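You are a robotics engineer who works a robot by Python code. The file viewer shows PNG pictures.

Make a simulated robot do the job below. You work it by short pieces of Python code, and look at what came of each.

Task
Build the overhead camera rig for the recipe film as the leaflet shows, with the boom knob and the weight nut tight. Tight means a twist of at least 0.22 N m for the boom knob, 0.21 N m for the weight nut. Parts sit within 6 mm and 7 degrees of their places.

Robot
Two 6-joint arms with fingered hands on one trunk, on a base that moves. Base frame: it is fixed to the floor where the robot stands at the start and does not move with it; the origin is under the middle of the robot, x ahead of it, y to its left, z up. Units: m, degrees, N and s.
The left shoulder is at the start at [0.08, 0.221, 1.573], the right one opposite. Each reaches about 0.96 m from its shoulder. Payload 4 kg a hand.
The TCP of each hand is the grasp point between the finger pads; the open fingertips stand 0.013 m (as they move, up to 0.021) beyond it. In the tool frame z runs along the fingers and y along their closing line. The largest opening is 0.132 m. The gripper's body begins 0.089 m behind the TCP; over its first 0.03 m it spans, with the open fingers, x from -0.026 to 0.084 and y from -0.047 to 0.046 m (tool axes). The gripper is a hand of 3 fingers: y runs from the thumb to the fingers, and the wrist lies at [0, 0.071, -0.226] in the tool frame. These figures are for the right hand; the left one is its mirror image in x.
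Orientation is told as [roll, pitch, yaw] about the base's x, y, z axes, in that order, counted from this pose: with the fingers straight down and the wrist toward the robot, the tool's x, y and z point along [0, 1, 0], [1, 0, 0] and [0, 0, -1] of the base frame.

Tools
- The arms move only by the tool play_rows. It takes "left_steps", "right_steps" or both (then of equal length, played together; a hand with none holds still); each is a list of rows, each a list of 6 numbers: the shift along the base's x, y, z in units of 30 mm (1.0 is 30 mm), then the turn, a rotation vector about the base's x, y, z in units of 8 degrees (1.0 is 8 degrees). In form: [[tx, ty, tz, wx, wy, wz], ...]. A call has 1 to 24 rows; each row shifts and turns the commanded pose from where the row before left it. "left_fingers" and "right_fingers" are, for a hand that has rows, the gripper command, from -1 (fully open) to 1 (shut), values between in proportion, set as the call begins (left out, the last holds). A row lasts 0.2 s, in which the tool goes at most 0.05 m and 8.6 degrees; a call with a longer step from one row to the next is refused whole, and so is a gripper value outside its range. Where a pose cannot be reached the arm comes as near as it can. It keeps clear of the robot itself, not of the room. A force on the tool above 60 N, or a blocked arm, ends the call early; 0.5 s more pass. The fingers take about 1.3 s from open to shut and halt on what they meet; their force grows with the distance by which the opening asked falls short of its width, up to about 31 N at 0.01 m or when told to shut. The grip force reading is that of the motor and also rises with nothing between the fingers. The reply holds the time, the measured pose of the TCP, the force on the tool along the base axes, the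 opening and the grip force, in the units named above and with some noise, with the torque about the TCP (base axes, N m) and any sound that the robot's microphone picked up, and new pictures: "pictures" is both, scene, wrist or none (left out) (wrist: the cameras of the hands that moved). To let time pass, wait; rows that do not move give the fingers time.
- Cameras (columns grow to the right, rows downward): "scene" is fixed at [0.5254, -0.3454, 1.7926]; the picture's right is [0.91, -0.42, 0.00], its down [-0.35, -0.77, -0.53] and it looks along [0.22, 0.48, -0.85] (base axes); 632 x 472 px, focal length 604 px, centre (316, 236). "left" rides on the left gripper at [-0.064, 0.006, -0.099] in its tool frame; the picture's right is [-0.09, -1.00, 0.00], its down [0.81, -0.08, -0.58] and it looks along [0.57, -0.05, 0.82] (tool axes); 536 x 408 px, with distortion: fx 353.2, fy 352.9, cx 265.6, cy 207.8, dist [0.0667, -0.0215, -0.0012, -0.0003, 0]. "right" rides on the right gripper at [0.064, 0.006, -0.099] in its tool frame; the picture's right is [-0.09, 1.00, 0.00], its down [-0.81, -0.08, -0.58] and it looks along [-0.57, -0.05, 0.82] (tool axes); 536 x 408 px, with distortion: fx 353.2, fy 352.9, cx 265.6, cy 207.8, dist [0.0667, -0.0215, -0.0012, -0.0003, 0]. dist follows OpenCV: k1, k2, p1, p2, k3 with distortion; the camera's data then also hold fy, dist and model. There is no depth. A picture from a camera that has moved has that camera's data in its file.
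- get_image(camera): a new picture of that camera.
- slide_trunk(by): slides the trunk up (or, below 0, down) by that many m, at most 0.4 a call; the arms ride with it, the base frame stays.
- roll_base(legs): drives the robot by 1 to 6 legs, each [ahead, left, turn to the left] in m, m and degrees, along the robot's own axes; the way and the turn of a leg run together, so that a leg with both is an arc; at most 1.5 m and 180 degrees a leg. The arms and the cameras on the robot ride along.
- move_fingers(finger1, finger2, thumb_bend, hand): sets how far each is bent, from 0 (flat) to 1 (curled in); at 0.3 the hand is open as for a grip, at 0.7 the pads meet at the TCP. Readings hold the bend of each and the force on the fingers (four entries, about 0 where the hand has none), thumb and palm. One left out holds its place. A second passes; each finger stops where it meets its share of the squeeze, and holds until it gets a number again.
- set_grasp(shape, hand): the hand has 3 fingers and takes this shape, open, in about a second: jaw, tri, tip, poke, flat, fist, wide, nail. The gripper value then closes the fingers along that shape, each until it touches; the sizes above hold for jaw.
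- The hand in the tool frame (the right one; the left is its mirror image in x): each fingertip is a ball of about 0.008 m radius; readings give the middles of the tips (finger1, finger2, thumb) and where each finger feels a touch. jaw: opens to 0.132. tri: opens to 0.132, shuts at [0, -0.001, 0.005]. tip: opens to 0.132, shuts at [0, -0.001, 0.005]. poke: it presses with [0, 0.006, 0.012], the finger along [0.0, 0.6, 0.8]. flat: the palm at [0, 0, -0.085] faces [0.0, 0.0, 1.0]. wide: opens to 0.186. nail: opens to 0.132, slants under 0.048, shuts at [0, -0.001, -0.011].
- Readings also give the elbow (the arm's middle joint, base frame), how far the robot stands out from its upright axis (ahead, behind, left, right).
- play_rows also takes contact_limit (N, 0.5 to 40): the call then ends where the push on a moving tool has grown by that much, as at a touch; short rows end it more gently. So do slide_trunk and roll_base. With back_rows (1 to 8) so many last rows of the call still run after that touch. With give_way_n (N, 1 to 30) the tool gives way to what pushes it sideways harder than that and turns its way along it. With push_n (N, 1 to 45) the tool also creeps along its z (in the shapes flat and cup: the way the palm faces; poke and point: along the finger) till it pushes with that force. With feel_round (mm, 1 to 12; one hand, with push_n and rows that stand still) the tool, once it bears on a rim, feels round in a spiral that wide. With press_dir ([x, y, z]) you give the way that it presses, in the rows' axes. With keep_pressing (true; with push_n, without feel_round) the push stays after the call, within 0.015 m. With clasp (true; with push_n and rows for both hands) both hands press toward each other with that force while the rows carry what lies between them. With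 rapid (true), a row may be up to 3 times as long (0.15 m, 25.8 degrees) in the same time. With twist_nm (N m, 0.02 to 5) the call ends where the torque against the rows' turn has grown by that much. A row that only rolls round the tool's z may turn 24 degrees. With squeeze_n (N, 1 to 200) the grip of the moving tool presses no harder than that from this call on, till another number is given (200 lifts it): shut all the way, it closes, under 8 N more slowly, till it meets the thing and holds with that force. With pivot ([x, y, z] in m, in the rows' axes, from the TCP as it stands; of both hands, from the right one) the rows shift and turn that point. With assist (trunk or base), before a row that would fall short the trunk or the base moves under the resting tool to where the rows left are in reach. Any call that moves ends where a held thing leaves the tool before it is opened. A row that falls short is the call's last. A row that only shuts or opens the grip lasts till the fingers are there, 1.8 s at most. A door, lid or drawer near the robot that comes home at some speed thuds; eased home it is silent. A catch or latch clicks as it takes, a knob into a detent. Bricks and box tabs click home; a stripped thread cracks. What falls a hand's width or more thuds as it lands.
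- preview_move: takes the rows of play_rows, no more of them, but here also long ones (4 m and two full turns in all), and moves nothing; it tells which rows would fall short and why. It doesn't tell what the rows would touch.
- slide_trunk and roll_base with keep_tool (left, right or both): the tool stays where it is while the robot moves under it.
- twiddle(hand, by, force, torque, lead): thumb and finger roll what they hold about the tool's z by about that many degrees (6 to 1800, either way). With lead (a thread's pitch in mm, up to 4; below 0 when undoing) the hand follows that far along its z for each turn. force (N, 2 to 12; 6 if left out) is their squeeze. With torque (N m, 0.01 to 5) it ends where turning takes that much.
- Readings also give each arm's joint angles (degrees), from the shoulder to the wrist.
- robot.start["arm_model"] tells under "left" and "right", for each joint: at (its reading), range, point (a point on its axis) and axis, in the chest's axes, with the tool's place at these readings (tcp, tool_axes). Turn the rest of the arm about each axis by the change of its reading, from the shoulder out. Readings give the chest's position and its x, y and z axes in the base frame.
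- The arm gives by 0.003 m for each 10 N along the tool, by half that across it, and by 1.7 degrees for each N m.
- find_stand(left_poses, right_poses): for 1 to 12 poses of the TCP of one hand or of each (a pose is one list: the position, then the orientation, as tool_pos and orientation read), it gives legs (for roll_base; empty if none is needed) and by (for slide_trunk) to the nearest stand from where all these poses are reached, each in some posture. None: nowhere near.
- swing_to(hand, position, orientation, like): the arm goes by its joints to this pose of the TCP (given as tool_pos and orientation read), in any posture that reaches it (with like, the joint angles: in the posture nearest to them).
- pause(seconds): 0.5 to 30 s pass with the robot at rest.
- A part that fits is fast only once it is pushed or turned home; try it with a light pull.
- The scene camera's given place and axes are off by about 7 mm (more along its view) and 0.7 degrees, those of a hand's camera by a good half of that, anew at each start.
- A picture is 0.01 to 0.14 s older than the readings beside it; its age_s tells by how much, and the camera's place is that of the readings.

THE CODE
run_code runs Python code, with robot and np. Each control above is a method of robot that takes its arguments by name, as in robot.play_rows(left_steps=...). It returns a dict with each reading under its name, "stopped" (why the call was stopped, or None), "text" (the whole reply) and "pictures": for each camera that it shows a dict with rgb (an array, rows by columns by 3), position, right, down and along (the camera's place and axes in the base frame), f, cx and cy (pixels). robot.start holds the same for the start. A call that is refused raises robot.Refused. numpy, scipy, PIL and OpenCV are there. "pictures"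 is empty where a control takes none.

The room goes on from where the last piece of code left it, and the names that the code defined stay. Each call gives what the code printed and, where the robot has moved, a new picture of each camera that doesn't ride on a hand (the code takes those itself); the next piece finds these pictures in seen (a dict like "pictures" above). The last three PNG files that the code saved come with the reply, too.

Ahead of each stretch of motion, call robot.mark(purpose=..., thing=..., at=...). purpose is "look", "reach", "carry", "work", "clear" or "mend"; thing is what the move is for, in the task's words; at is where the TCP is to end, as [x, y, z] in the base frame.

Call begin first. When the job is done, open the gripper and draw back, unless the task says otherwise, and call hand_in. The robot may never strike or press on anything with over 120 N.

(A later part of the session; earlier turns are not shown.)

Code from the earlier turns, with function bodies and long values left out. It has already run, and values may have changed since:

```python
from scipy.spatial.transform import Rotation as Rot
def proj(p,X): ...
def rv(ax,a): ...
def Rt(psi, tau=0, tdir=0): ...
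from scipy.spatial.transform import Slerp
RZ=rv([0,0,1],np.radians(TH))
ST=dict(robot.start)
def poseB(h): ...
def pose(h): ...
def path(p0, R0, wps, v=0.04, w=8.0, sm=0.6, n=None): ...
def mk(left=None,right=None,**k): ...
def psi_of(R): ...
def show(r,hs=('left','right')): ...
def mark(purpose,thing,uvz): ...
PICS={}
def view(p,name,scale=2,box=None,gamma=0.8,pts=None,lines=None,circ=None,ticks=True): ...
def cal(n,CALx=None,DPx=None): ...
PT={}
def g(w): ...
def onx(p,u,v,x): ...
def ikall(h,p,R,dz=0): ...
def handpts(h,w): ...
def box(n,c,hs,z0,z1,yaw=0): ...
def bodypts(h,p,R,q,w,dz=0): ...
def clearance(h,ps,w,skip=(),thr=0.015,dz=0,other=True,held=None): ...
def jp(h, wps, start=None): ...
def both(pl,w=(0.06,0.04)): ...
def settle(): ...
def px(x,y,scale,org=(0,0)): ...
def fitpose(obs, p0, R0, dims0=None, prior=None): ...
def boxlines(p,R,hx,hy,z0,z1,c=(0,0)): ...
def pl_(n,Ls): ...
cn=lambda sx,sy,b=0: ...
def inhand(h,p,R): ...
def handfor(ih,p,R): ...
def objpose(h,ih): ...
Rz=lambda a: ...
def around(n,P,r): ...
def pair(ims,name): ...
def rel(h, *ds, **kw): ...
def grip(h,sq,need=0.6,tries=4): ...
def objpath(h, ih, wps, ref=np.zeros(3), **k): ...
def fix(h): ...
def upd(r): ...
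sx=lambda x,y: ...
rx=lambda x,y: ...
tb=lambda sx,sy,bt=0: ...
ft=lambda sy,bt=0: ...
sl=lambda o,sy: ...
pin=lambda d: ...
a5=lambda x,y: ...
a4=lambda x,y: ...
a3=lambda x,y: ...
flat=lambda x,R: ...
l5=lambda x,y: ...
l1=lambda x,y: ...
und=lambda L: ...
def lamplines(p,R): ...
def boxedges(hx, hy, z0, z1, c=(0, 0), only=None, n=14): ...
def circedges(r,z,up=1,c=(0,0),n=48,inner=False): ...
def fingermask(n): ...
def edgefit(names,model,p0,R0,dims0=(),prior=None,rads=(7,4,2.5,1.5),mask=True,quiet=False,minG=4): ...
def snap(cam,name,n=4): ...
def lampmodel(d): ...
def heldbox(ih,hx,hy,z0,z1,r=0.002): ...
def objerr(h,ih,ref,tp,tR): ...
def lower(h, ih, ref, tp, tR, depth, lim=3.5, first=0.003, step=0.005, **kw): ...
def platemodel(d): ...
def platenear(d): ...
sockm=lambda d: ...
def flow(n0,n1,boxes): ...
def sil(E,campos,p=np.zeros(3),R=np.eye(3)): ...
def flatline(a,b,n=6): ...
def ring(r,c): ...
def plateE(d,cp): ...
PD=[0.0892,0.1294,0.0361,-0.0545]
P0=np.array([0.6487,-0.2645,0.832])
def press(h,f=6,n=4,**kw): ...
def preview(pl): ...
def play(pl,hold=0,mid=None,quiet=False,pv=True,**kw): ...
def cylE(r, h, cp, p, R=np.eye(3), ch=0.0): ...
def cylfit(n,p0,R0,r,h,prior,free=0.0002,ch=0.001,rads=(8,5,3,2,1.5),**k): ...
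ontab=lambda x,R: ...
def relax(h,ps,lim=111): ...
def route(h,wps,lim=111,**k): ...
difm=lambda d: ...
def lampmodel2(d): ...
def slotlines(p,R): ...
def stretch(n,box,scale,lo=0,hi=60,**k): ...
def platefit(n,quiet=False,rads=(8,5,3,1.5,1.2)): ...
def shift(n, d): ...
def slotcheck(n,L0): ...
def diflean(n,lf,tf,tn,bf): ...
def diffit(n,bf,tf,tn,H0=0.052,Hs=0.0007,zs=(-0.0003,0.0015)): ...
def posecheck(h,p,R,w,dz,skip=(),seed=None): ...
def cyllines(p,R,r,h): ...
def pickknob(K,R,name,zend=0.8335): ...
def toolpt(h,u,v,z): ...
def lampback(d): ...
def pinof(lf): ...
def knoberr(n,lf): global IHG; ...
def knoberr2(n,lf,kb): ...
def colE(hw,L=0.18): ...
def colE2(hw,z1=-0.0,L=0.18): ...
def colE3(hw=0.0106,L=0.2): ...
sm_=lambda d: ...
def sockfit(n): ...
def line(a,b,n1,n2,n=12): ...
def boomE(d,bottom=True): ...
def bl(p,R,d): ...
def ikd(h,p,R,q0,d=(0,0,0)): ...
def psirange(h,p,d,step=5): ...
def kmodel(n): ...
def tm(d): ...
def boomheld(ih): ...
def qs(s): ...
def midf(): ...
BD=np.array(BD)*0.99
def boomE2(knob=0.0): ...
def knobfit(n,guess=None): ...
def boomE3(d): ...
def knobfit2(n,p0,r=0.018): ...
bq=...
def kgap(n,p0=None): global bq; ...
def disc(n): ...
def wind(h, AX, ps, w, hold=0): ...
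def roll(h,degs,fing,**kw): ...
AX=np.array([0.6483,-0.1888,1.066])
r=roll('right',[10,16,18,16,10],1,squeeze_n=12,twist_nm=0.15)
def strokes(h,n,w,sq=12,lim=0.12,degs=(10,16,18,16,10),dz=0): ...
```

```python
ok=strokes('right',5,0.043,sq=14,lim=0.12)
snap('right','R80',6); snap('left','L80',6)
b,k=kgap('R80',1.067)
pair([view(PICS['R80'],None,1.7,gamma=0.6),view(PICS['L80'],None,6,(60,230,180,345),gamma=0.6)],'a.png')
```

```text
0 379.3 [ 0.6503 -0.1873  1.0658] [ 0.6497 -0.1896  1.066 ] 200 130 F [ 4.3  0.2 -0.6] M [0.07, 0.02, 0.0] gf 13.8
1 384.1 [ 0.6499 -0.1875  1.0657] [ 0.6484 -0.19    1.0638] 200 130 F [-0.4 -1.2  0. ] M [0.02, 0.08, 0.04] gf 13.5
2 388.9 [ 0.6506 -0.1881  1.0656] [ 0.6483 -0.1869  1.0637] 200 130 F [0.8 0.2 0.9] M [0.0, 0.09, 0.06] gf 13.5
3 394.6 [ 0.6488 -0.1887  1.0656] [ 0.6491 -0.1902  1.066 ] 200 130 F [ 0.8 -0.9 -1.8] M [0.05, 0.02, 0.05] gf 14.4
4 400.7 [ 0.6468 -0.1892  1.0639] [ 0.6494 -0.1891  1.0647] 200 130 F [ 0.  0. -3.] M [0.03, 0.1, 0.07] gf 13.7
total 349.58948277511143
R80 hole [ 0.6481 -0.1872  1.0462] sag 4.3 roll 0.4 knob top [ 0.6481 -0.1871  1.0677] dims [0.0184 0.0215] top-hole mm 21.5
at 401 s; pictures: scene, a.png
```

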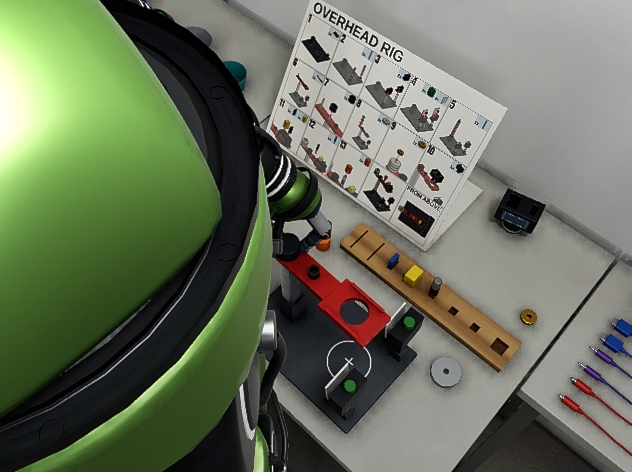

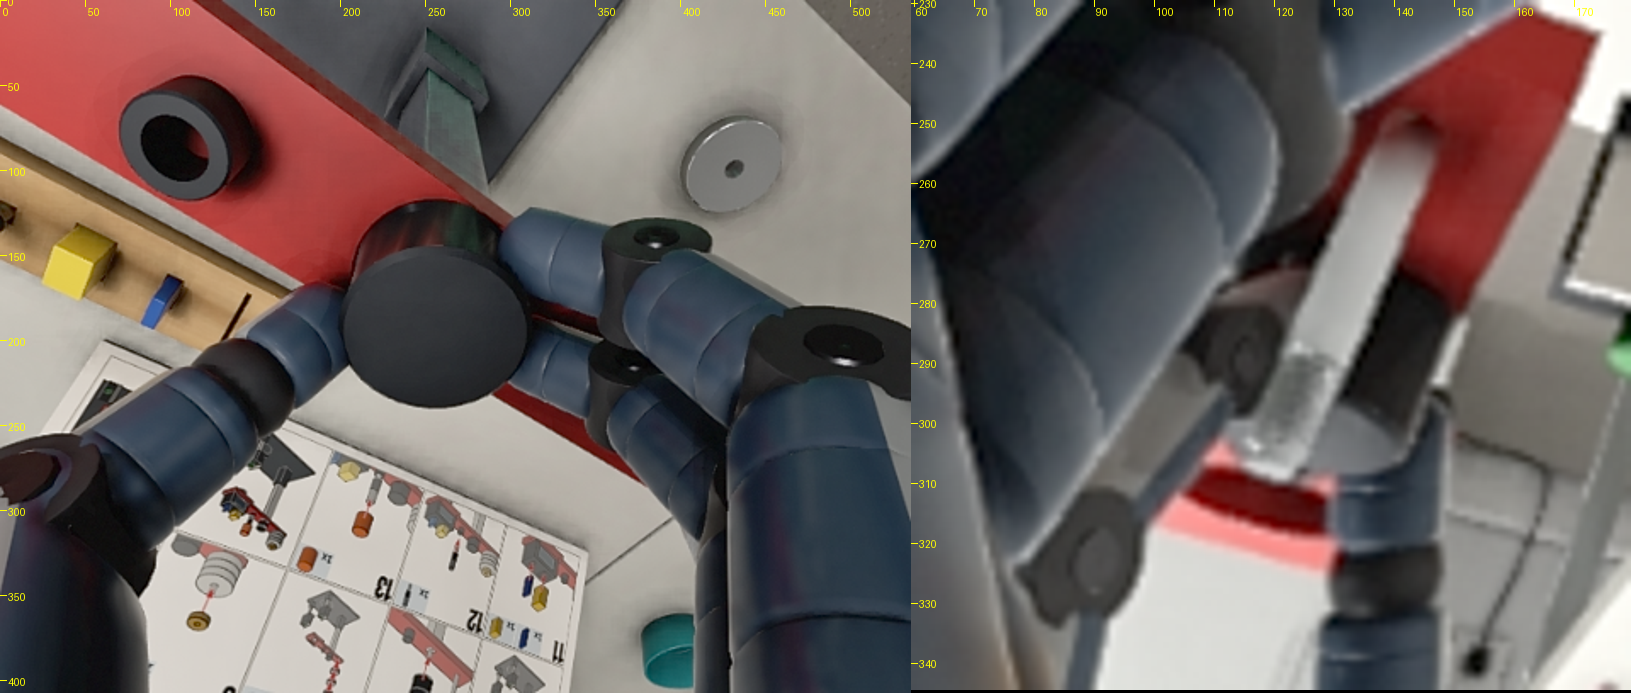

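```python
def bfit(n,quiet=False):
    global bq
    b=edgefit([n],lambda d:boomE3([-0.0895]),bq[0],bq[1],prior=lambda x,R:[x[4]/0.02],rads=(8,6,4,3,2,1.5),minG=6,mask=True,quiet=quiet)
    bq=b; return b
bfit('R80')
ok=strokes('right',4,0.043,sq=18,lim=0.12,degs=(8,12,12,12,12,8,6))
snap('right','R81',6); snap('left','L81',6)
bfit('R81'); b,k=kgap('R81',1.066)
pair([view(PICS['R81'],None,1.7,gamma=0.6),view(PICS['L81'],None,6,(60,215,180,330),gamma=0.6)],'a.png')
```

```text
['R80'] pos [ 0.6487 -0.1876  1.0452] moved [0.3 1.1 0.8] yaw -91.1 tilt [ 0.6 -2.1] dims [] n [59] rms 0.31 sd [0.3 0.2 0.6] [0.8 0.3 0.4]
0 407.0 [ 0.6502 -0.1895  1.0658] [ 0.6481 -0.1901  1.065 ] 200 130 F [ 1.  -1.6 -0.5] M [-0.04, -0.05, 0.04] gf 17.6
1 412.7 [ 0.6481 -0.1873  1.0668] [ 0.6488 -0.188   1.063 ] 200 130 F [ 1.9 -0.2 -0.7] M [-0.02, 0.07, 0.06] gf 17.7
2 418.7 [ 0.6509 -0.1881  1.065 ] [ 0.6484 -0.1883  1.0643] 200 130 F [-0.9  0.8  0.5] M [0.04, 0.09, 0.03] gf 17.8
3 424.9 [ 0.6485 -0.1895  1.0651] [ 0.6501 -0.1897  1.0644] 200 145 F [1.7 3.4 0.8] M [0.03, 0.0, -0.1] gf 18.5
STOPPED: stopped in row 8 (right hand): the torque grew by the amount asked; the commanded pose is now the measured one
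t=424.9 right uvz [ 0.6501 -0.1897  1.0644] psi 145.4 z [-0.     0.015 -1.   ] F [1.7 3.4 0.8] M [ 0.03 -0.01 -0.1 ] w 0.0277 gf 18.5 ff [9.5, 8.8, 0.0, 0.0, 15.9, 0.0] q [ -46   -6  117  -40 -101 -110]
  > right joints allow a turn about the tool's z of: [20.0, -60.0]
  > stopped in row 8 (right hand): the torque grew by the amount asked; the commanded pose is now the measured one
  > right_touch: [[0.01, 0.0161, 0.003], [-0.0089, 0.0135, 0.0038], [0.0022, -0.0169, 0.0031]]
['R81'] pos [ 0.6491 -0.1892  1.044 ] moved [ 0.3 -1.7 -1.2] yaw -91.9 tilt [ 0.4 -0.4] dims [] n [65] rms 0.29 sd [0.1 0.1 0.3] [0.1 0.3 0.1]
R81 hole [ 0.6491 -0.1892  1.044 ] sag 0.4 roll 0.3 knob top [ 0.6492 -0.1891  1.0657] dims [0.0183 0.0222] top-hole mm 21.7
at 425 s; pictures: scene, a.png
```

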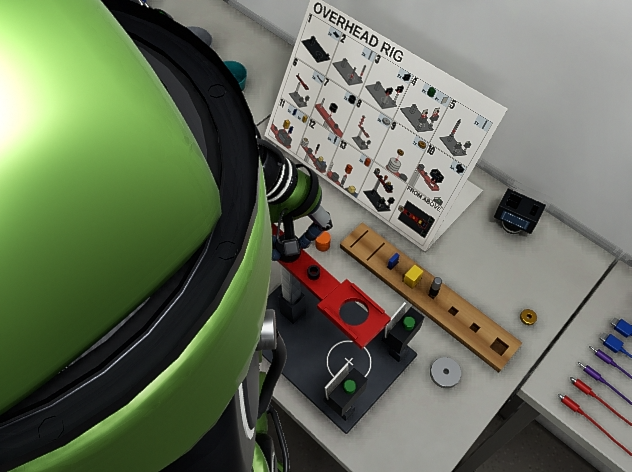

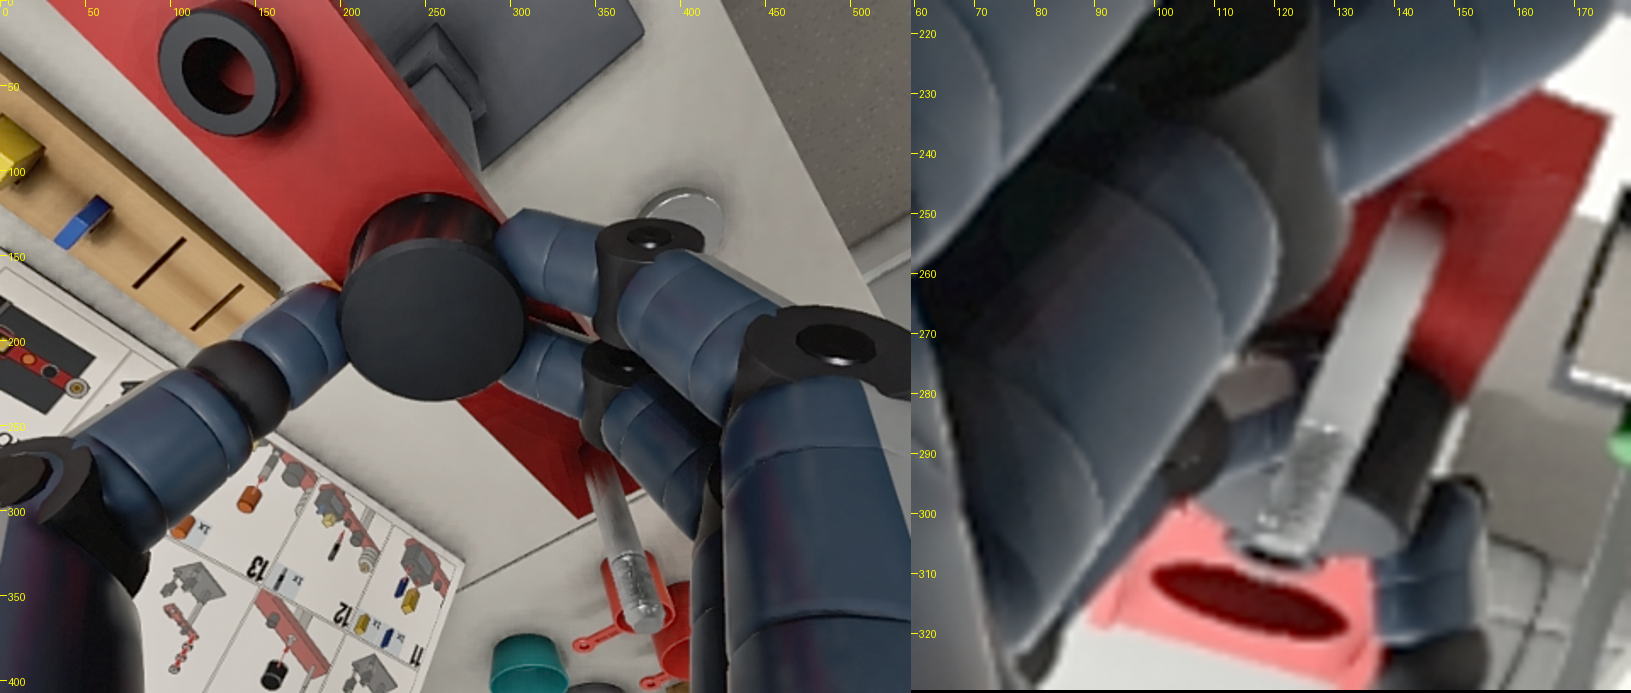

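```python
def Mz(h,k=4):
    v=[]
    for i in range(k):
        x=robot.get_image(camera=h); v.append(x[h+'_ft_torque'][2] if h+'_ft_torque' in x else np.nan)
    return float(np.mean(v))
x=robot.get_image(camera='right'); print([k for k in x if k!='pictures'][:12])
def tighten(h,goal,sq,psmin,first=(0,0,0),step=3.0):
    m=-1; i=0
    while m<goal:
        a=psi_of(pose(h)[1])%360
        if a-step<psmin: print('end of stroke'); return False
        d=step if m<goal-0.12 else step/2
        r=upd(robot.play_rows(**{h+'_steps':[list(RZ@np.array(first if i==0 else (0,0,0),float)/0.03)+[0,0,-d/8]],h+'_fingers':1},squeeze_n=sq)); i+=1
        m=r[h+'_ft_torque'][2]
        print(ST['t'],'psi %.1f'%(psi_of(pose(h)[1])%360),'Mz',m,'F',(RZ.T@np.array(r[h+'_force'])).round(1),r.get('stopped') or '',[l for l in r['text'].split('\n') if 'heard' in l])
        if r.get('stopped'): return False
    return True
ok=tighten('right',0.29,28,127,first=(0.0002,0.0005,0))
```

```text
['stopped', 'text', 'taken']
425.9 psi 143.1 Mz 0.12 F [ 0.1  0.2 -0.2]  []
426.6 psi 140.2 Mz 0.29 F [1.6 1.5 0.5]  []
at 427 s; pictures: scene
```

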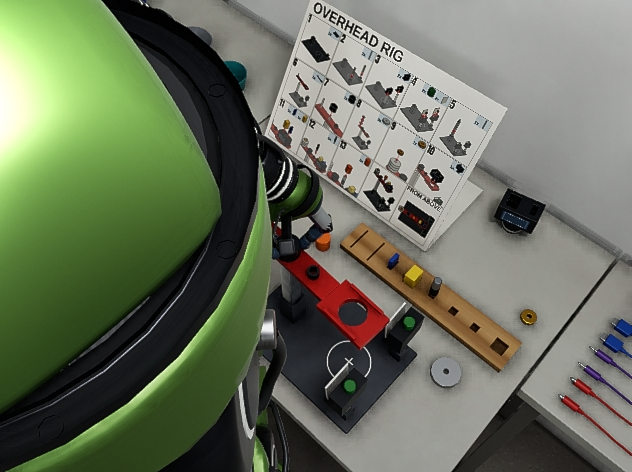

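```python
r=upd(robot.play_rows(right_steps=[[0,0,0,0,0,-1.3/8],[0]*6,[0]*6])); show(r,['right'])
print([l for l in r['text'].split('\n') if 'mean' in l or 'torque' in l])
snap('right','R82',6); bfit('R82')
```

```text
t=427.2 right uvz [ 0.6503 -0.1892  1.0633] psi 139.1 z [ 0.     0.012 -1.   ] F [0.3 2.4 0.2] M [0.1  0.13 0.29] w 0.028 gf 27.9 ff [15.6, 12.4, 0.0, 0.1, 27.2, 0.0] q [ -47   -4  115  -41 -104 -105]
  > right joints allow a turn about the tool's z of: [10.0, -70.0]
  > right_touch: [[0.0104, 0.016, 0.0035], [-0.0085, 0.0139, 0.0037], [0.0023, -0.0168, 0.0031]]
['left_mean force: [-0.13, -0.11, 0.1]', 'left_ft_torque: [0.0, -0.01, -0.02]', 'right_mean force: [0.47, 2.1, 0.13]', 'right_ft_torque: [0.04, 0.16, 0.29]']
['R82'] pos [ 0.6488 -0.1886  1.0435] moved [-0.3  0.6 -0.5] yaw -93.2 tilt [ 0.5 -0.3] dims [] n [64] rms 0.28 sd [0.1 0.1 0.3] [0.2 0.3 0.1]
at 427 s; pictures: scene
```

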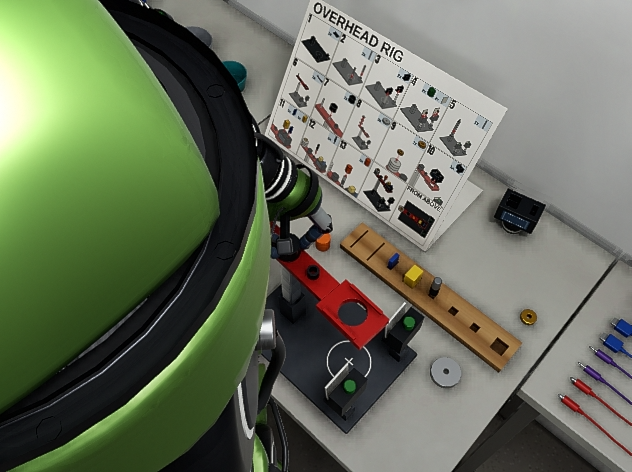

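```python
snap('scene','S82',8)
for n in('S57','S71','S82'):
    cp=cal(n)['position']
    edgefit(n,lambda d:plateE(PD,cp),P0,Rz(0.1),prior=lambda x,R:[R[0,2]/0.0003,R[1,2]/0.0003,(x[2]-0.832)/0.0002],rads=(3,1.5,1.2),minG=10,mask=False)
for n in('S71','S82'):
    edgefit([n],lambda d:boomE(BD),np.array([0.6485,-0.189,1.043]),Rz(-92 if n=='S82' else -90)@rv([0,1,0],0.0 if n=='S82' else 0.08),prior=lambda x,R:[x[3]/0.003,x[4]/0.003,(x[2]-1.043)/0.0003],rads=(4,3,2,1.5),minG=8,mask=False)
pair([view(PICS[n],None,4,(265,215,435,440),gamma=0.7) for n in('S71','S82')],'a.png')
```

```text
['S57'] pos [ 0.6489 -0.2644  0.832 ] moved [ 0.2  0.1 -0. ] yaw 0.2 tilt [0. 0.] dims [] n [283] rms 0.28 sd [0.1 0.1 0.2] [0.  0.  0.1]
['S71'] pos [ 0.6489 -0.2645  0.8319] moved [ 0.2  0.  -0.1] yaw 0.3 tilt [0. 0.] dims [] n [264] rms 0.29 sd [0.2 0.1 0.2] [0.  0.  0.1]
['S82'] pos [ 0.649  -0.2645  0.8319] moved [ 0.3  0.  -0.1] yaw 0.2 tilt [0. 0.] dims [] n [257] rms 0.29 sd [0.1 0.1 0.2] [0.  0.  0.1]
['S71'] pos [ 0.6485 -0.191   1.043 ] moved [ 0. -2. -0.] yaw -89.6 tilt [ 0.1 -4.6] dims [] n [149] rms 0.39 sd [0.2 0.2 0.3] [0.2 0.2 0.1]
['S82'] pos [ 0.6478 -0.1907  1.043 ] moved [-0.7 -1.7 -0. ] yaw -92.9 tilt [ 0. -0.] dims [] n [153] rms 0.40 sd [0.2 0.2 0.3] [0.2 0.2 0.1]
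at 427 s; pictures: a.png
```

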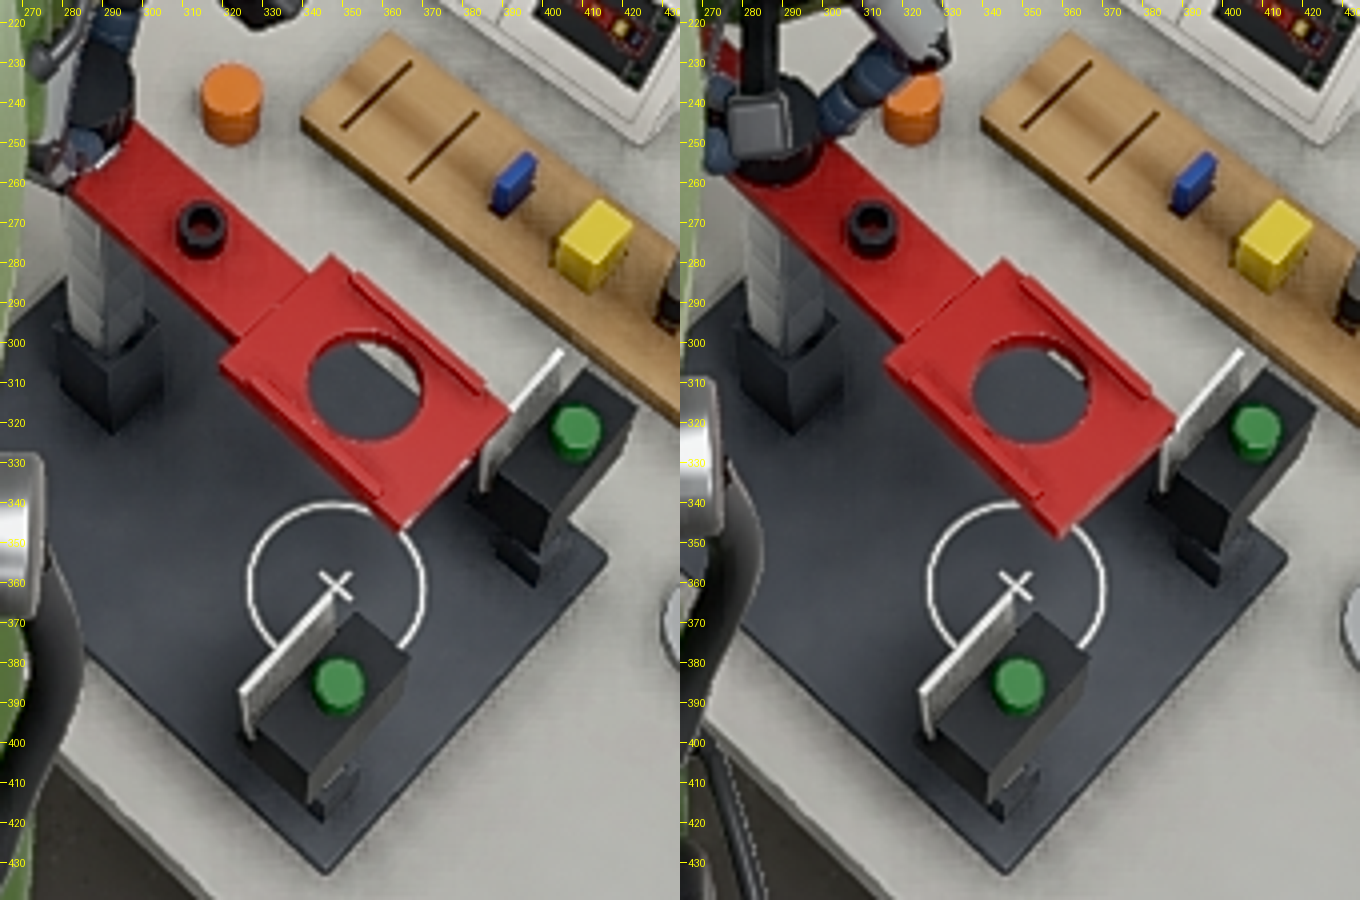

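```python
r=upd(robot.play_rows(right_steps=[[0,0,0,0,0,-1.5/8],[0,0,0,0,0,-1.5/8],[0]*6,[0]*6],twist_nm=0.12)); show(r,['right'])
print([l for l in r['text'].split('\n') if 'right_mean' in l or 'right_ft' in l])
snap('right','R83',6); bfit('R83')
```

```text
t=428.3 right uvz [ 0.6495 -0.1892  1.0651] psi 136.1 z [ 0.     0.017 -1.   ] F [2.9 1.2 0.5] M [ 0.05 -0.02  0.3 ] w 0.028 gf 27.9 ff [15.7, 11.8, 0.0, 0.1, 28.6, 0.0] q [ -47   -4  115  -41 -106 -103]
  > right joints allow a turn about the tool's z of: [10.0, -70.0]
  > right_touch: [[0.0101, 0.0155, 0.0045], [-0.0088, 0.0149, 0.0036], [0.0026, -0.0169, 0.0031]]
['right_mean force: [1.9, 2.0, -0.14]', 'right_ft_torque: [0.05, 0.0, 0.3]']
['R83'] pos [ 0.6482 -0.1886  1.045 ] moved [-0.7  0.1  1.5] yaw -93.1 tilt [ 0.4 -0.2] dims [] n [67] rms 0.32 sd [0.1 0.1 0.2] [0.2 0.3 0.1]
at 428 s; pictures: scene
```

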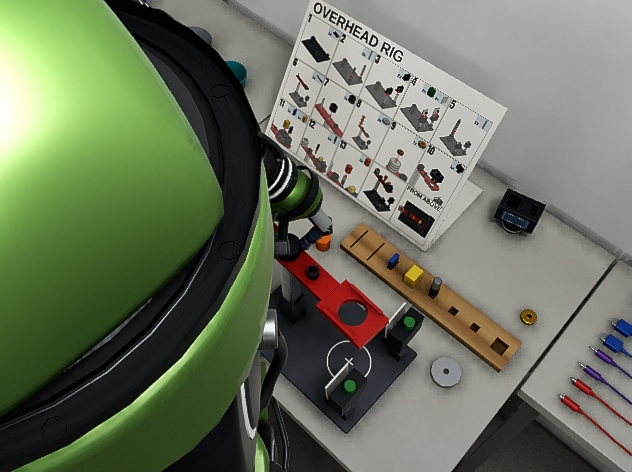

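```python
r=upd(robot.play_rows(right_steps=[[0,0,0,0,0,-2/8]]*4+[[0]*6,[0]*6],twist_nm=0.10)); show(r,['right'])
print([l for l in r['text'].split('\n') if 'right_mean' in l or 'right_ft' in l])
snap('right','R84',6); bfit('R84')
pair([stretch(n,(190,105,330,245),5,0,110) for n in('R82','R84')],'a.png')
```

```text
STOPPED: stopped in row 6 (right hand): the torque grew by the amount asked; the commanded pose is now the measured one
t=430.0 right uvz [ 0.6488 -0.1881  1.0634] psi 128.9 z [ 0.005  0.019 -1.   ] F [4.2 1.1 0. ] M [-0.01 -0.02  0.39] w 0.028 gf 28.0 ff [16.6, 11.4, 0.1, 0.0, 29.0, 0.0] q [ -46   -3  114  -42 -110  -97]
  > right joints allow a turn about the tool's z of: [0.0, -80.0]
  > stopped in row 6 (right hand): the torque grew by the amount asked; the commanded pose is now the measured one
  > right_touch: [[0.0105, 0.0155, 0.0037], [-0.009, 0.0137, 0.0041], [0.0019, -0.0186, 0.0027]]
['right_mean force: [3.27, 2.2, 0.2]', 'right_ft_torque: [0.0, -0.02, 0.39]']
['R84'] pos [ 0.6474 -0.1875  1.0442] moved [-0.8  1.  -0.8] yaw -93.1 tilt [ 0.8 -0.7] dims [] n [56] rms 0.30 sd [0.3 0.2 0.6] [0.8 0.3 0.5]
at 430 s; pictures: scene, a.png
```

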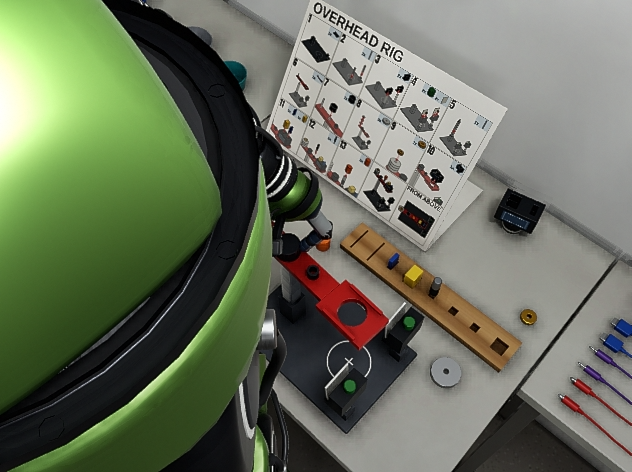

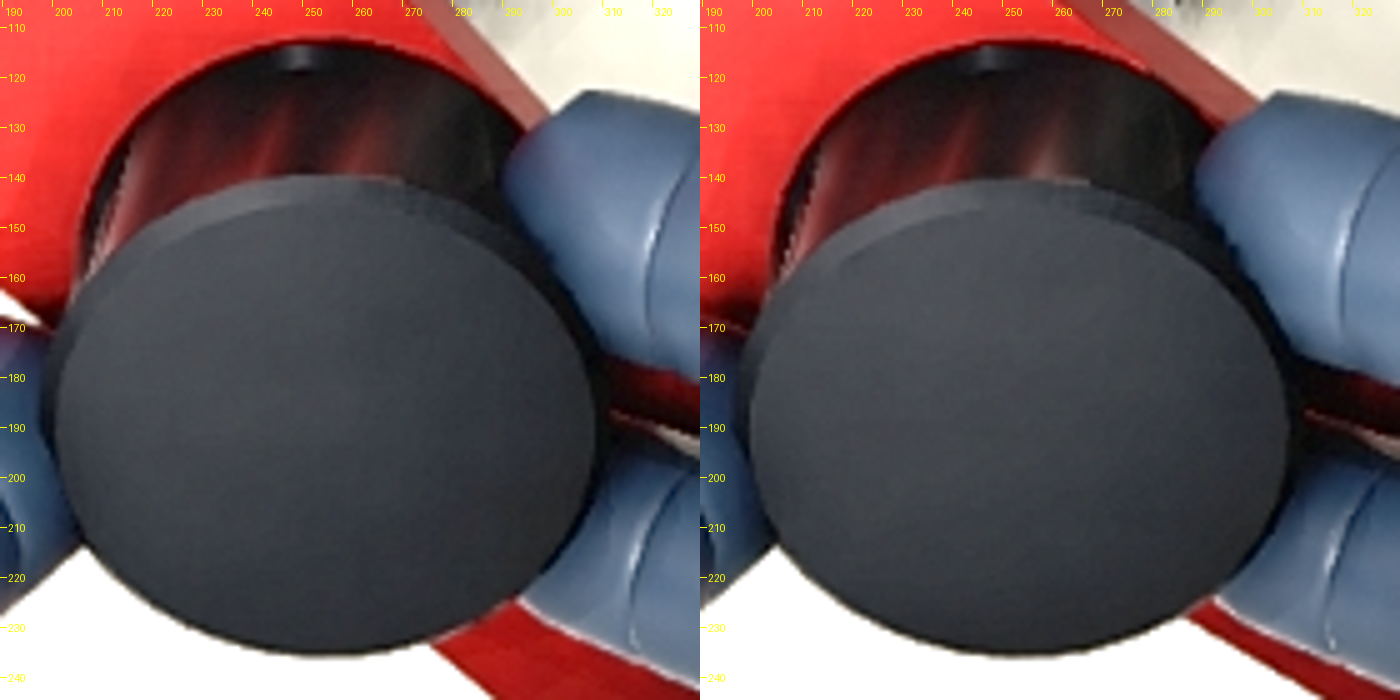

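```python
def wfit(n,p0,r=0.025,h=0.010,free=0.003,zs=0.002,rads=(5,3,2,1.5),hole=0.0045,quiet=False):
    cp=cal(n)['position']; p0=np.array(p0,float); E0=cylE(r,h,cp,p0,np.eye(3),0.0006)
    top=circedges(r-0.0005,0,n=40); hl=[(e[0],e[1],e[2],e[2]) for e in circedges(hole,0,n=16,inner=True)]
    def m(d): return [(e[0]*[d[0]/r,d[0]/r,d[1]/h],)+e[1:] for e in E0]+[(e[0]*d[2]/hole,)+e[1:] for e in hl]
    return edgefit(n,m,p0,np.eye(3),[r,h,hole],prior=lambda x,R:flat(x,R)+[(x[2]-p0[2])/zs,(x[6]-r)/free,(x[7]-h)/free,(x[8]-hole)/free,x[5]/0.001],rads=rads,quiet=quiet)
for n in PICS:
    if PICS[n].get('cam') in('left','right'):
        for k in('w1','w2','wR'):
            c=cal(n); X=PT[k]; v=X-c['position']; q=proj(c,X)[0]
            if v@c['along']>0.05 and 30<q[0]<500 and 30<q[1]<380 and np.linalg.norm(v)<0.27: print(n,k,q.round(),round(np.linalg.norm(v),3),'elev',round(np.degrees(np.arcsin(-v[2]/np.linalg.norm(v)))),end=' | ')
```

```text
R3 wR [375. 314.] 0.233 elev 75 | R5 wR [402.  72.] 0.266 elev 56 | R6 wR [424. 107.] 0.226 elev 58 | R10 wR [411. 175.] 0.239 elev 57 | R11 wR [225. 176.] 0.266 elev 60 | R12 wR [ 77. 212.] 0.237 elev 75 | L15 w1 [422. 330.] 0.231 elev 33 | L16 w1 [391. 254.] 0.268 elev 44 | L22 wR [159.  64.] 0.266 elev 68 | L23 wR [154. 116.] 0.269 elev 62 | L24 wR [155. 116.] 0.267 elev 62 | L25 wR [148. 133.] 0.245 elev 60 | L65 w2 [166. 111.] 0.181 elev 40 |
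at 430 s; pictures: none, as the robot has not moved
```

```python
ims=[]
for n,k in(('L15','w1'),('R6','wR'),('R11','wR'),('R12','wR'),('L25','wR'),('L71','w1')):
    w=wfit(n,PT[k])
    ims.append(view(PICS[n],None,3,around(n,PT[k],55),lines=pl_(n,cyllines(w[0],w[1],w[2][0],w[2][1])),gamma=0.8))
pair(ims[:4],'a.png')
pair([view(PICS['L62'],None,5,(0,0,80,130)),view(PICS['L40'],None,5,(0,0,150,90))],'b.png')
view(PICS['R62'],'c.png',8,(440,60,536,150))
```

```text
['L15'] pos [ 0.6875 -0.0084  0.8317] moved [ 1.3 -0.2  0. ] yaw -0.0 tilt [-0.  0.] dims [0.0244 0.0115 0.0059] n [25] rms 0.23 sd [2.8 1.6 1.9] [0.1 0.1 0.1]
['R6'] pos [ 0.7468 -0.4456  0.8325] moved [-0.1 -0.   0. ] yaw -0.0 tilt [0. 0.] dims [0.0244 0.0124 0.0048] n [74] rms 0.29 sd [0.9 0.9 2. ] [0.1 0.1 0.1]
['R11'] pos [ 0.7444 -0.4441  0.8326] moved [-2.5  1.5  0.1] yaw -0.0 tilt [0. 0.] dims [0.0263 0.0099 0.0085] n [52] rms 0.36 sd [0.4 1.1 2. ] [0.1 0.1 0.1]
['R12'] pos [ 0.7474 -0.4446  0.8324] moved [ 0.6  1.  -0. ] yaw 0.0 tilt [ 0. -0.] dims [0.0244 0.0012 0.0049] n [65] rms 0.30 sd [0.3 0.4 2. ] [0.1 0.1 0.1]
['L25'] pos [ 0.7438 -0.445   0.8323] moved [-3.1  0.5 -0.1] yaw 0.0 tilt [ 0. -0.] dims [0.024  0.0021 0.0048] n [54] rms 0.29 sd [0.9 0.6 2. ] [0.1 0.1 0.1]
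['L71'] pos [ 0.6861 -0.0067  0.8317] moved [-0.   1.5 -0. ] yaw -0.0 tilt [-0. -0.] dims [0.0245 0.0028 0.0044] n [63] rms 0.21 sd [0.2 0.9 2. ] [0.1 0.1 0.1]
at 430 s; pictures: a.png, b.png, c.png
```

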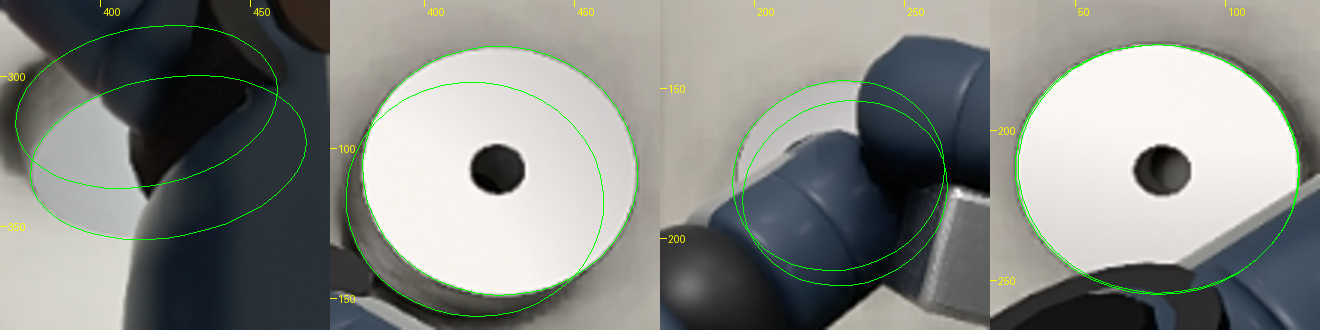

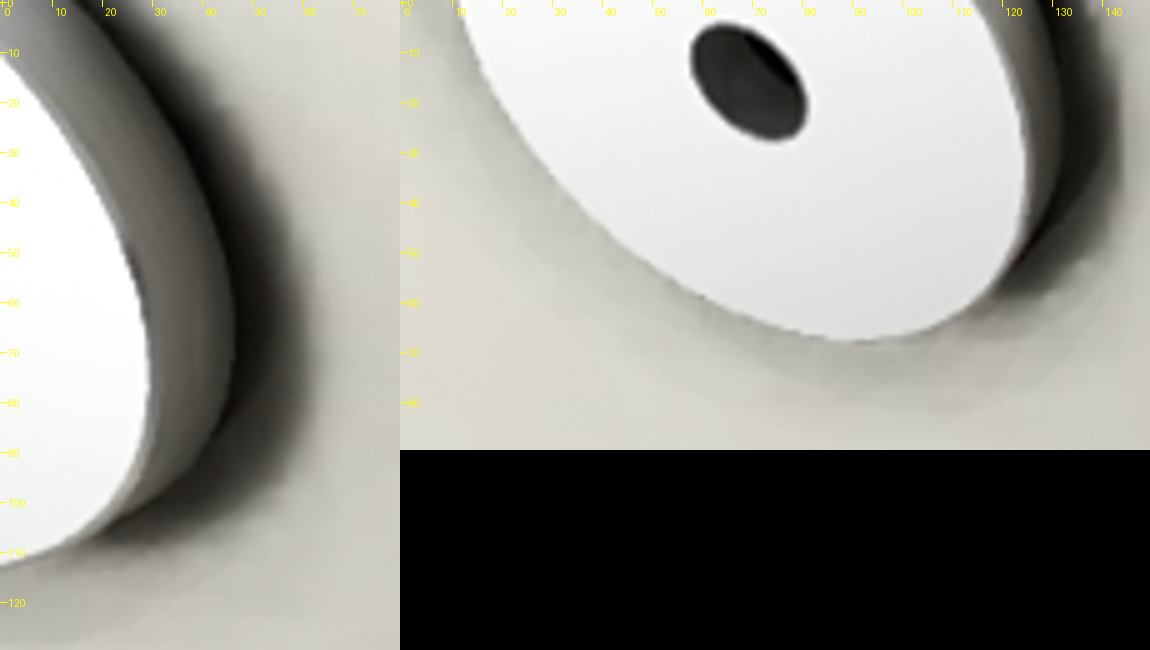

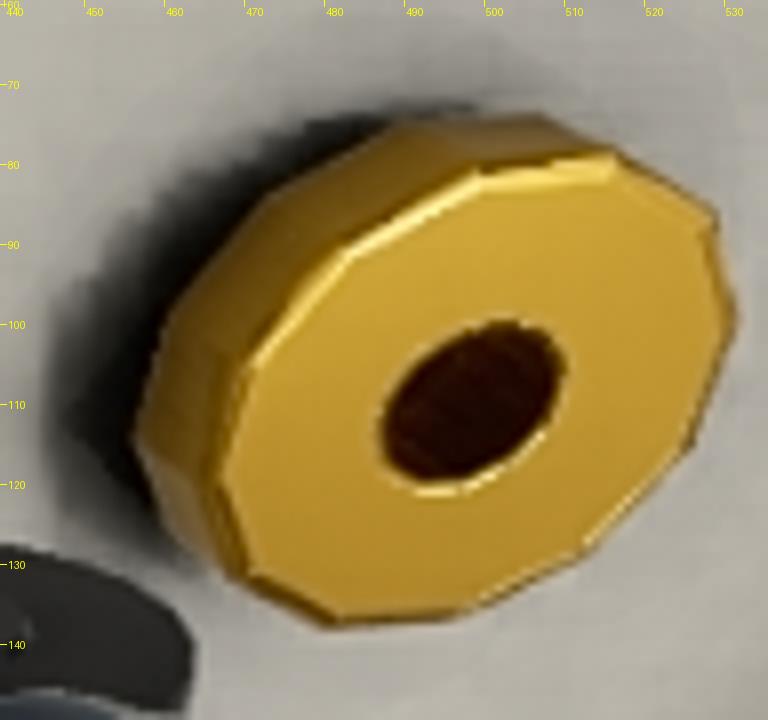

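```python
def setboom(yaw):
    c=np.array([0.6485,-0.189,0]); R=Rz(-90+yaw)
    box('boom',c,(0.018,0.089),1.031,1.044,yaw); box('tray',c+R@[0.13,0,0],(0.029,0.042),1.031,1.049,yaw)
    box('bhold',c+R@[0.053,0,0],(0.0085,0.0085),1.04,1.0575); box('bpin',c+R@[-0.07,0,0],(0.004,0.004),1.04,1.092); box('stud',c,(0.016,0.016),1.04,1.066)
setboom(-2.5)
WR=np.array([0.7468,-0.4456,0.8325]); W1=np.array([0.6862,-0.0075,0.832])
for ps in(150,160,170,175): print(ps,posecheck('right',np.r_[WR[:2],0.835],Rt(ps),0.062,0,skip=('table','wR')))
for ps in(-150,-160,-170): print(ps,posecheck('left',np.r_[W1[:2],0.835],Rt(ps),0.062,0,skip=('table','w1')))
```

```text
150 [([3, -4, 76, -28, -39, -136], {'plate': (15, 'finger'), 'sF': (20, 'finger'), 'rack': (12, 'finger'), 'pF': (20, 'finger'), 'lampF': (19, 'palm'), 'pinF': (21, 'palm'), 'tray': (-10, 'wrist')})]
160 [([5, -5, 76, -18, -34, -154], {'plate': (21, 'finger'), 'rack': (9, 'finger'), 'lampF': (20, 'palm'), 'pinF': (22, 'palm'), 'tray': (-1, 'wrist')})]
170 []
175 []
-150 [([-19, -10, 82, -39, -50, -112], {'w2': (13, 'finger'), 'boom': (-2, 'wrist'), 'bpin': (14, 'wrist')})]
-160 [([-17, -12, 83, -34, -43, -124], {'w2': (12, 'finger'), 'boom': (9, 'wrist')})]
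-170 [([-15, -13, 84, -26, -37, -140], {'w2': (12, 'finger'), 'boom': (21, 'wrist')})]
at 430 s; pictures: none, as the robot has not moved
```

```python
for ps in(162,164,166): print(ps,posecheck('right',np.r_[WR[:2],0.835],Rt(ps),0.062,0,skip=('table','wR')),posecheck('right',np.r_[WR[:2],0.835],Rt(ps,2,90),0.062,0,skip=('table','wR')))
RW=Rt(164,1.5,90); LW=Rt(-170)
p,R=pose('right')
pr=path(p,R,[(p+[0,0,0.04],Rt(135),0.02),((0.76,-0.27,1.11),Rt(158)),((0.785,-0.46,1.05),Rt(158)),((0.755,-0.452,0.91),RW),(np.r_[WR[:2],0.868],RW,0.025)],v=0.045)
clearance('right',pr,0.062,thr=0.03,other=False)
pL=path(*pose('left'),[((0.70,0.02,0.95),Rt(-165)),(np.r_[W1[:2],0.868],LW,0.025)],n=len(pr))
clearance('left',pL,0.062,thr=0.03,other=False)
pl={'left':pL,'right':pr}; both(pl); print(preview(pl))
```

```text
162 [([6, -5, 77, -15, -34, -158], {'plate': (22, 'finger'), 'rack': (9, 'finger'), 'lampF': (20, 'palm'), 'pinF': (22, 'palm'), 'tray': (1, 'wrist')})] [([7, -5, 77, -11, -33, -161], {'plate': (22, 'finger'), 'rack': (9, 'finger'), 'lampF': (24, 'palm'), 'tray': (9, 'wrist')})]
164 [([6, -5, 77, -12, -33, -162], {'plate': (23, 'finger'), 'rack': (8, 'finger'), 'lampF': (20, 'palm'), 'pinF': (22, 'palm'), 'tray': (4, 'wrist')})] [([7, -5, 77, -8, -33, -165], {'plate': (24, 'finger'), 'rack': (8, 'finger'), 'lampF': (24, 'palm'), 'tray': (11, 'wrist')})]
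166 [([6, -5, 77, -10, -33, -166], {'plate': (25, 'finger'), 'rack': (8, 'finger'), 'lampF': (20, 'palm'), 'pinF': (22, 'palm'), 'tray': (6, 'wrist')})] [([8, -5, 77, -5, -33, -169], {'plate': (25, 'finger'), 'rack': (8, 'finger'), 'lampF': (25, 'palm'), 'tray': (14, 'wrist')})]
right 16 rows; short: [] qmin [ -46   -7   84  -43 -111 -168] qmax [  8   0 119  -7 -39 -99] | near: {'rack': (28, 15, 'finger'), 'lampF': (25, 15, 'finger'), 'stud': (7, 0, 'finger'), 'wR': (24, 15, 'finger'), 'boom': (14, 0, 'finger'), 'tray': (22, 15, 'wrist'), 'bhold': (18, 0, 'finger'), 'bpin': (18, 0, 'finger')}
left 16 rows; short: [] qmin [ -15  -17   92  -23  -80 -167] qmax [  14  -13  130   10  -42 -143] | near: {'w1': (24, 15, 'finger')}
arm-arm mm 119 at 1
True
at 430 s; pictures: scene
```

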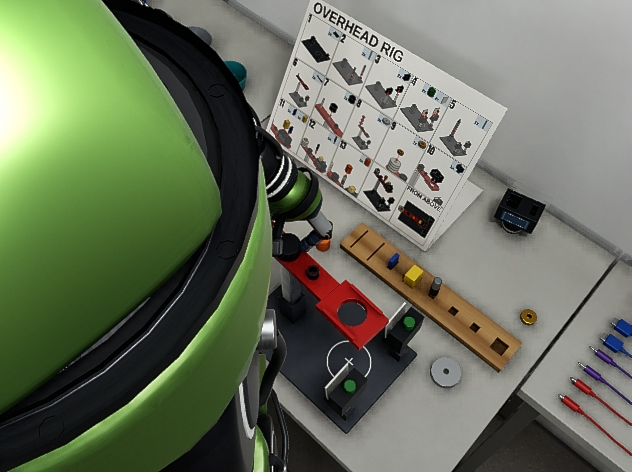

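```python
mark('clear','boom knob',p+[0,0,0.04])
r=upd(robot.play_rows(right_steps=[[0]*6],right_fingers=g(0.062))); show(r,['right'])
snap('right','R85',6); bfit('R85')
p,R=pose('right')
pr=path(p,R,[(p+[0,0,0.04],Rt(135),0.02),((0.76,-0.27,1.11),Rt(158)),((0.785,-0.46,1.05),Rt(158)),((0.755,-0.452,0.91),RW),(np.r_[WR[:2],0.868],RW,0.025)],v=0.045)
pL=path(*pose('left'),[((0.70,0.02,0.95),Rt(-165)),(np.r_[W1[:2],0.868],LW,0.025)],n=len(pr))
mark('reach','weights',np.r_[W1[:2],0.835])
r=play({'left':pL,'right':pr},hold=1,left_fingers=g(0.062)); settle()
snap('right','R86',6); snap('left','L86',6); snap('scene','S86',4)
wr=wfit('R86',WR,r=0.0244,h=0.012,hole=0.0048,free=0.0002,zs=0.005); wl=wfit('L86',W1,r=0.0244,h=0.012,hole=0.0048,free=0.0002,zs=0.005)
pair([view(PICS['L86'],None,1.3,gamma=0.7,lines=pl_('L86',cyllines(wl[0],wl[1],*wl[2][:2]))),view(PICS['R86'],None,1.3,gamma=0.7,lines=pl_('R86',cyllines(wr[0],wr[1],*wr[2][:2])))],'a.png')
```

```text
t=431.3 right uvz [ 0.6498 -0.1887  1.0641] psi 128.2 z [ 0.003  0.018 -1.   ] F [0.7 0.1 0. ] M [-0.01 -0.02 -0.02] w 0.062 gf 0.0 ff [0.1, 0.0, 0.1, 0.0, 0.0, 0.0] q [ -47   -2  114  -42 -111  -97]
  > right joints allow a turn about the tool's z of: [0.0, -80.0]
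['R85'] pos [ 0.6458 -0.1867  1.0502] moved [-1.5  0.8  6. ] yaw -93.0 tilt [-2.1  0.6] dims [] n [56] rms 0.31 sd [0.1 0.1 0.3] [0.3 0.3 0.2]
t=435.8 left uvz [ 0.6867 -0.0105  0.8693] psi -169.8 z [ 0.002 -0.002 -1.   ] F [-0.4 -0.2  0.8] M [ 0.01 -0.02 -0.01] w 0.0618 gf 0.0 ff [0.1, 0.1, 0.0, 0.1, 0.0, 0.1] q [ -15  -15   92  -23  -42 -143]
t=435.8 right uvz [ 0.746  -0.4437  0.8668] psi 163.9 z [ 0.001  0.031 -1.   ] F [0.1 0.4 0.5] M [-0.01 -0.01  0.01] w 0.062 gf 0.1 ff [0.0, 0.0, 0.0, 0.0, 0.0, 0.0] q [   7   -7   85   -8  -39 -165]
  > left joints allow a turn about the tool's z of: [10.0, -140.0]
  > right joints allow a turn about the tool's z of: [340.0, 0.0]
['R86'] pos [ 0.7453 -0.4458  0.8336] moved [-1.5 -0.2  1.1] yaw 0.0 tilt [-0.  0.] dims [0.0244 0.012  0.0049] n [73] rms 0.31 sd [0.2 0.4 1. ] [0.1 0.1 0.1]
['L86'] pos [ 0.6865 -0.0072  0.8323] moved [0.3 0.3 0.3] yaw 0.0 tilt [-0.  0.] dims [0.0245 0.0119 0.0047] n [73] rms 0.29 sd [0.2 0.5 1.1] [0.1 0.1 0.1]
at 436 s; pictures: scene, a.png
```

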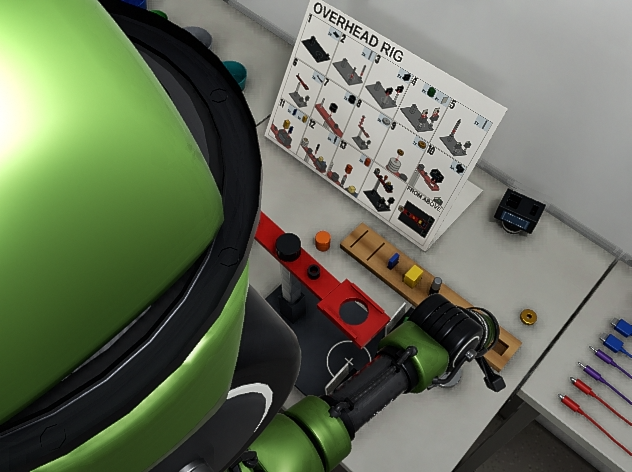

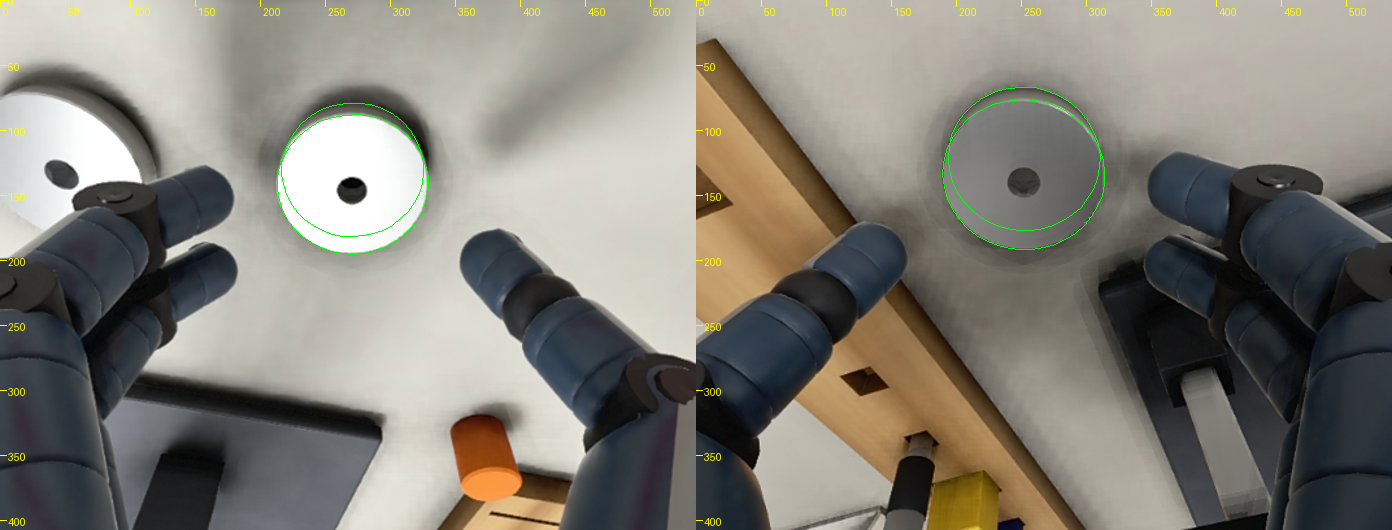

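```python
def tiltx(R,deg): return R@rv([1,0,0],-np.radians(deg))
LW2=tiltx(Rt(-170),1.2); RW2=tiltx(Rt(164,1.2,90),1.2); print(LW2[:,2],LW2[:,1])
gl=np.r_[wl[0][:2],0.8395]-0.001*LW2[:,1]; gr=np.r_[wr[0][:2],0.8405]-0.001*RW2[:,1]
pl=mk(left=[(gl,LW2)],right=[(gr,RW2)],v=0.012,sm=0.5)
clearance('right',pl['right']+[(gr-[0,0,0.006],RW2)],0.062,thr=0.015,other=False)
r=play(pl,hold=1,quiet=True)
r=upd(robot.play_rows(left_steps=[[0]*6]*6,right_steps=[[0]*6]*6,push_n=3,press_dir=[0,0,-1])); show(r)
snap('right','R87',4); snap('left','L87',4)
wr=wfit('R87',wr[0],r=0.0244,h=0.012,hole=0.0048,free=0.0001,zs=0.005); wl=wfit('L87',wl[0],r=0.0244,h=0.012,hole=0.0048,free=0.0001,zs=0.005)
print(inhand('left',wl[0],wl[1])[0]*1000,inhand('right',wr[0],wr[1])[0]*1000)
pair([view(PICS['L87'],None,1.3,gamma=0.7,lines=pl_('L87',cyllines(wl[0],wl[1],*wl[2][:2]))),view(PICS['R87'],None,1.3,gamma=0.7,lines=pl_('R87',cyllines(wr[0],wr[1],*wr[2][:2])))],'a.png')
```

```text
[-0.0206 -0.0036 -0.9998] [-0.9846 -0.1736  0.0209]
right 5 rows; short: [] qmin [   7   -6   76   -9  -38 -165] qmax [   7   -4   83   -8  -34 -164] | near: {'table': (-3, 4, 'finger'), 'rack': (8, 4, 'finger'), 'wR': (3, 4, 'finger'), 'tray': (11, 4, 'wrist')}
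t=439.0 left uvz [ 0.687  -0.0061  0.834 ] psi -169.9 z [-0.019 -0.002 -1.   ] F [-1.1  0.   3.4] M [-0.   -0.12  0.  ] w 0.0616 gf 0.0 ff [0.0, 0.0, 0.1, 0.0, 3.3, 0.0] q [ -14  -12   84  -24  -38 -141]
t=439.0 right uvz [ 0.7467 -0.447   0.8344] psi 164.4 z [-0.02   0.026 -0.999] F [-0.4 -0.   1.7] M [-0.01 -0.04 -0.02] w 0.0619 gf 0.1 ff [0.0, 0.1, 0.0, 0.0, 0.9, 0.0] q [   7   -5   77   -8  -34 -165]
  > left joints allow a turn about the tool's z of: [10.0, -330.0]
  > right joints allow a turn about the tool's z of: [350.0, 0.0]
  > left_touch: [-, -, [0.0012, -0.0441, 0.0132]]
  > right_touch: [-, -, [0.0039, -0.044, 0.0144]]
['R87'] pos [ 0.7463 -0.4464  0.8329] moved [ 0.9 -0.6 -0.7] yaw 0.0 tilt [-0. -0.] dims [0.0244 0.012  0.0049] n [75] rms 0.33 sd [0.1 0.2 0.4] [0.1 0.1 0.1]
['L87'] pos [ 0.685  -0.0057  0.8308] moved [-1.5  1.5 -1.5] yaw 0.0 tilt [-0. -0.] dims [0.0244 0.012  0.0048] n [75] rms 0.29 sd [0.1 0.3 0.4] [0.1 0.1 0.1]
[-0.6949  1.8833  3.2178] [-0.4753  0.5287  1.5193]
at 439 s; pictures: scene, a.png
```

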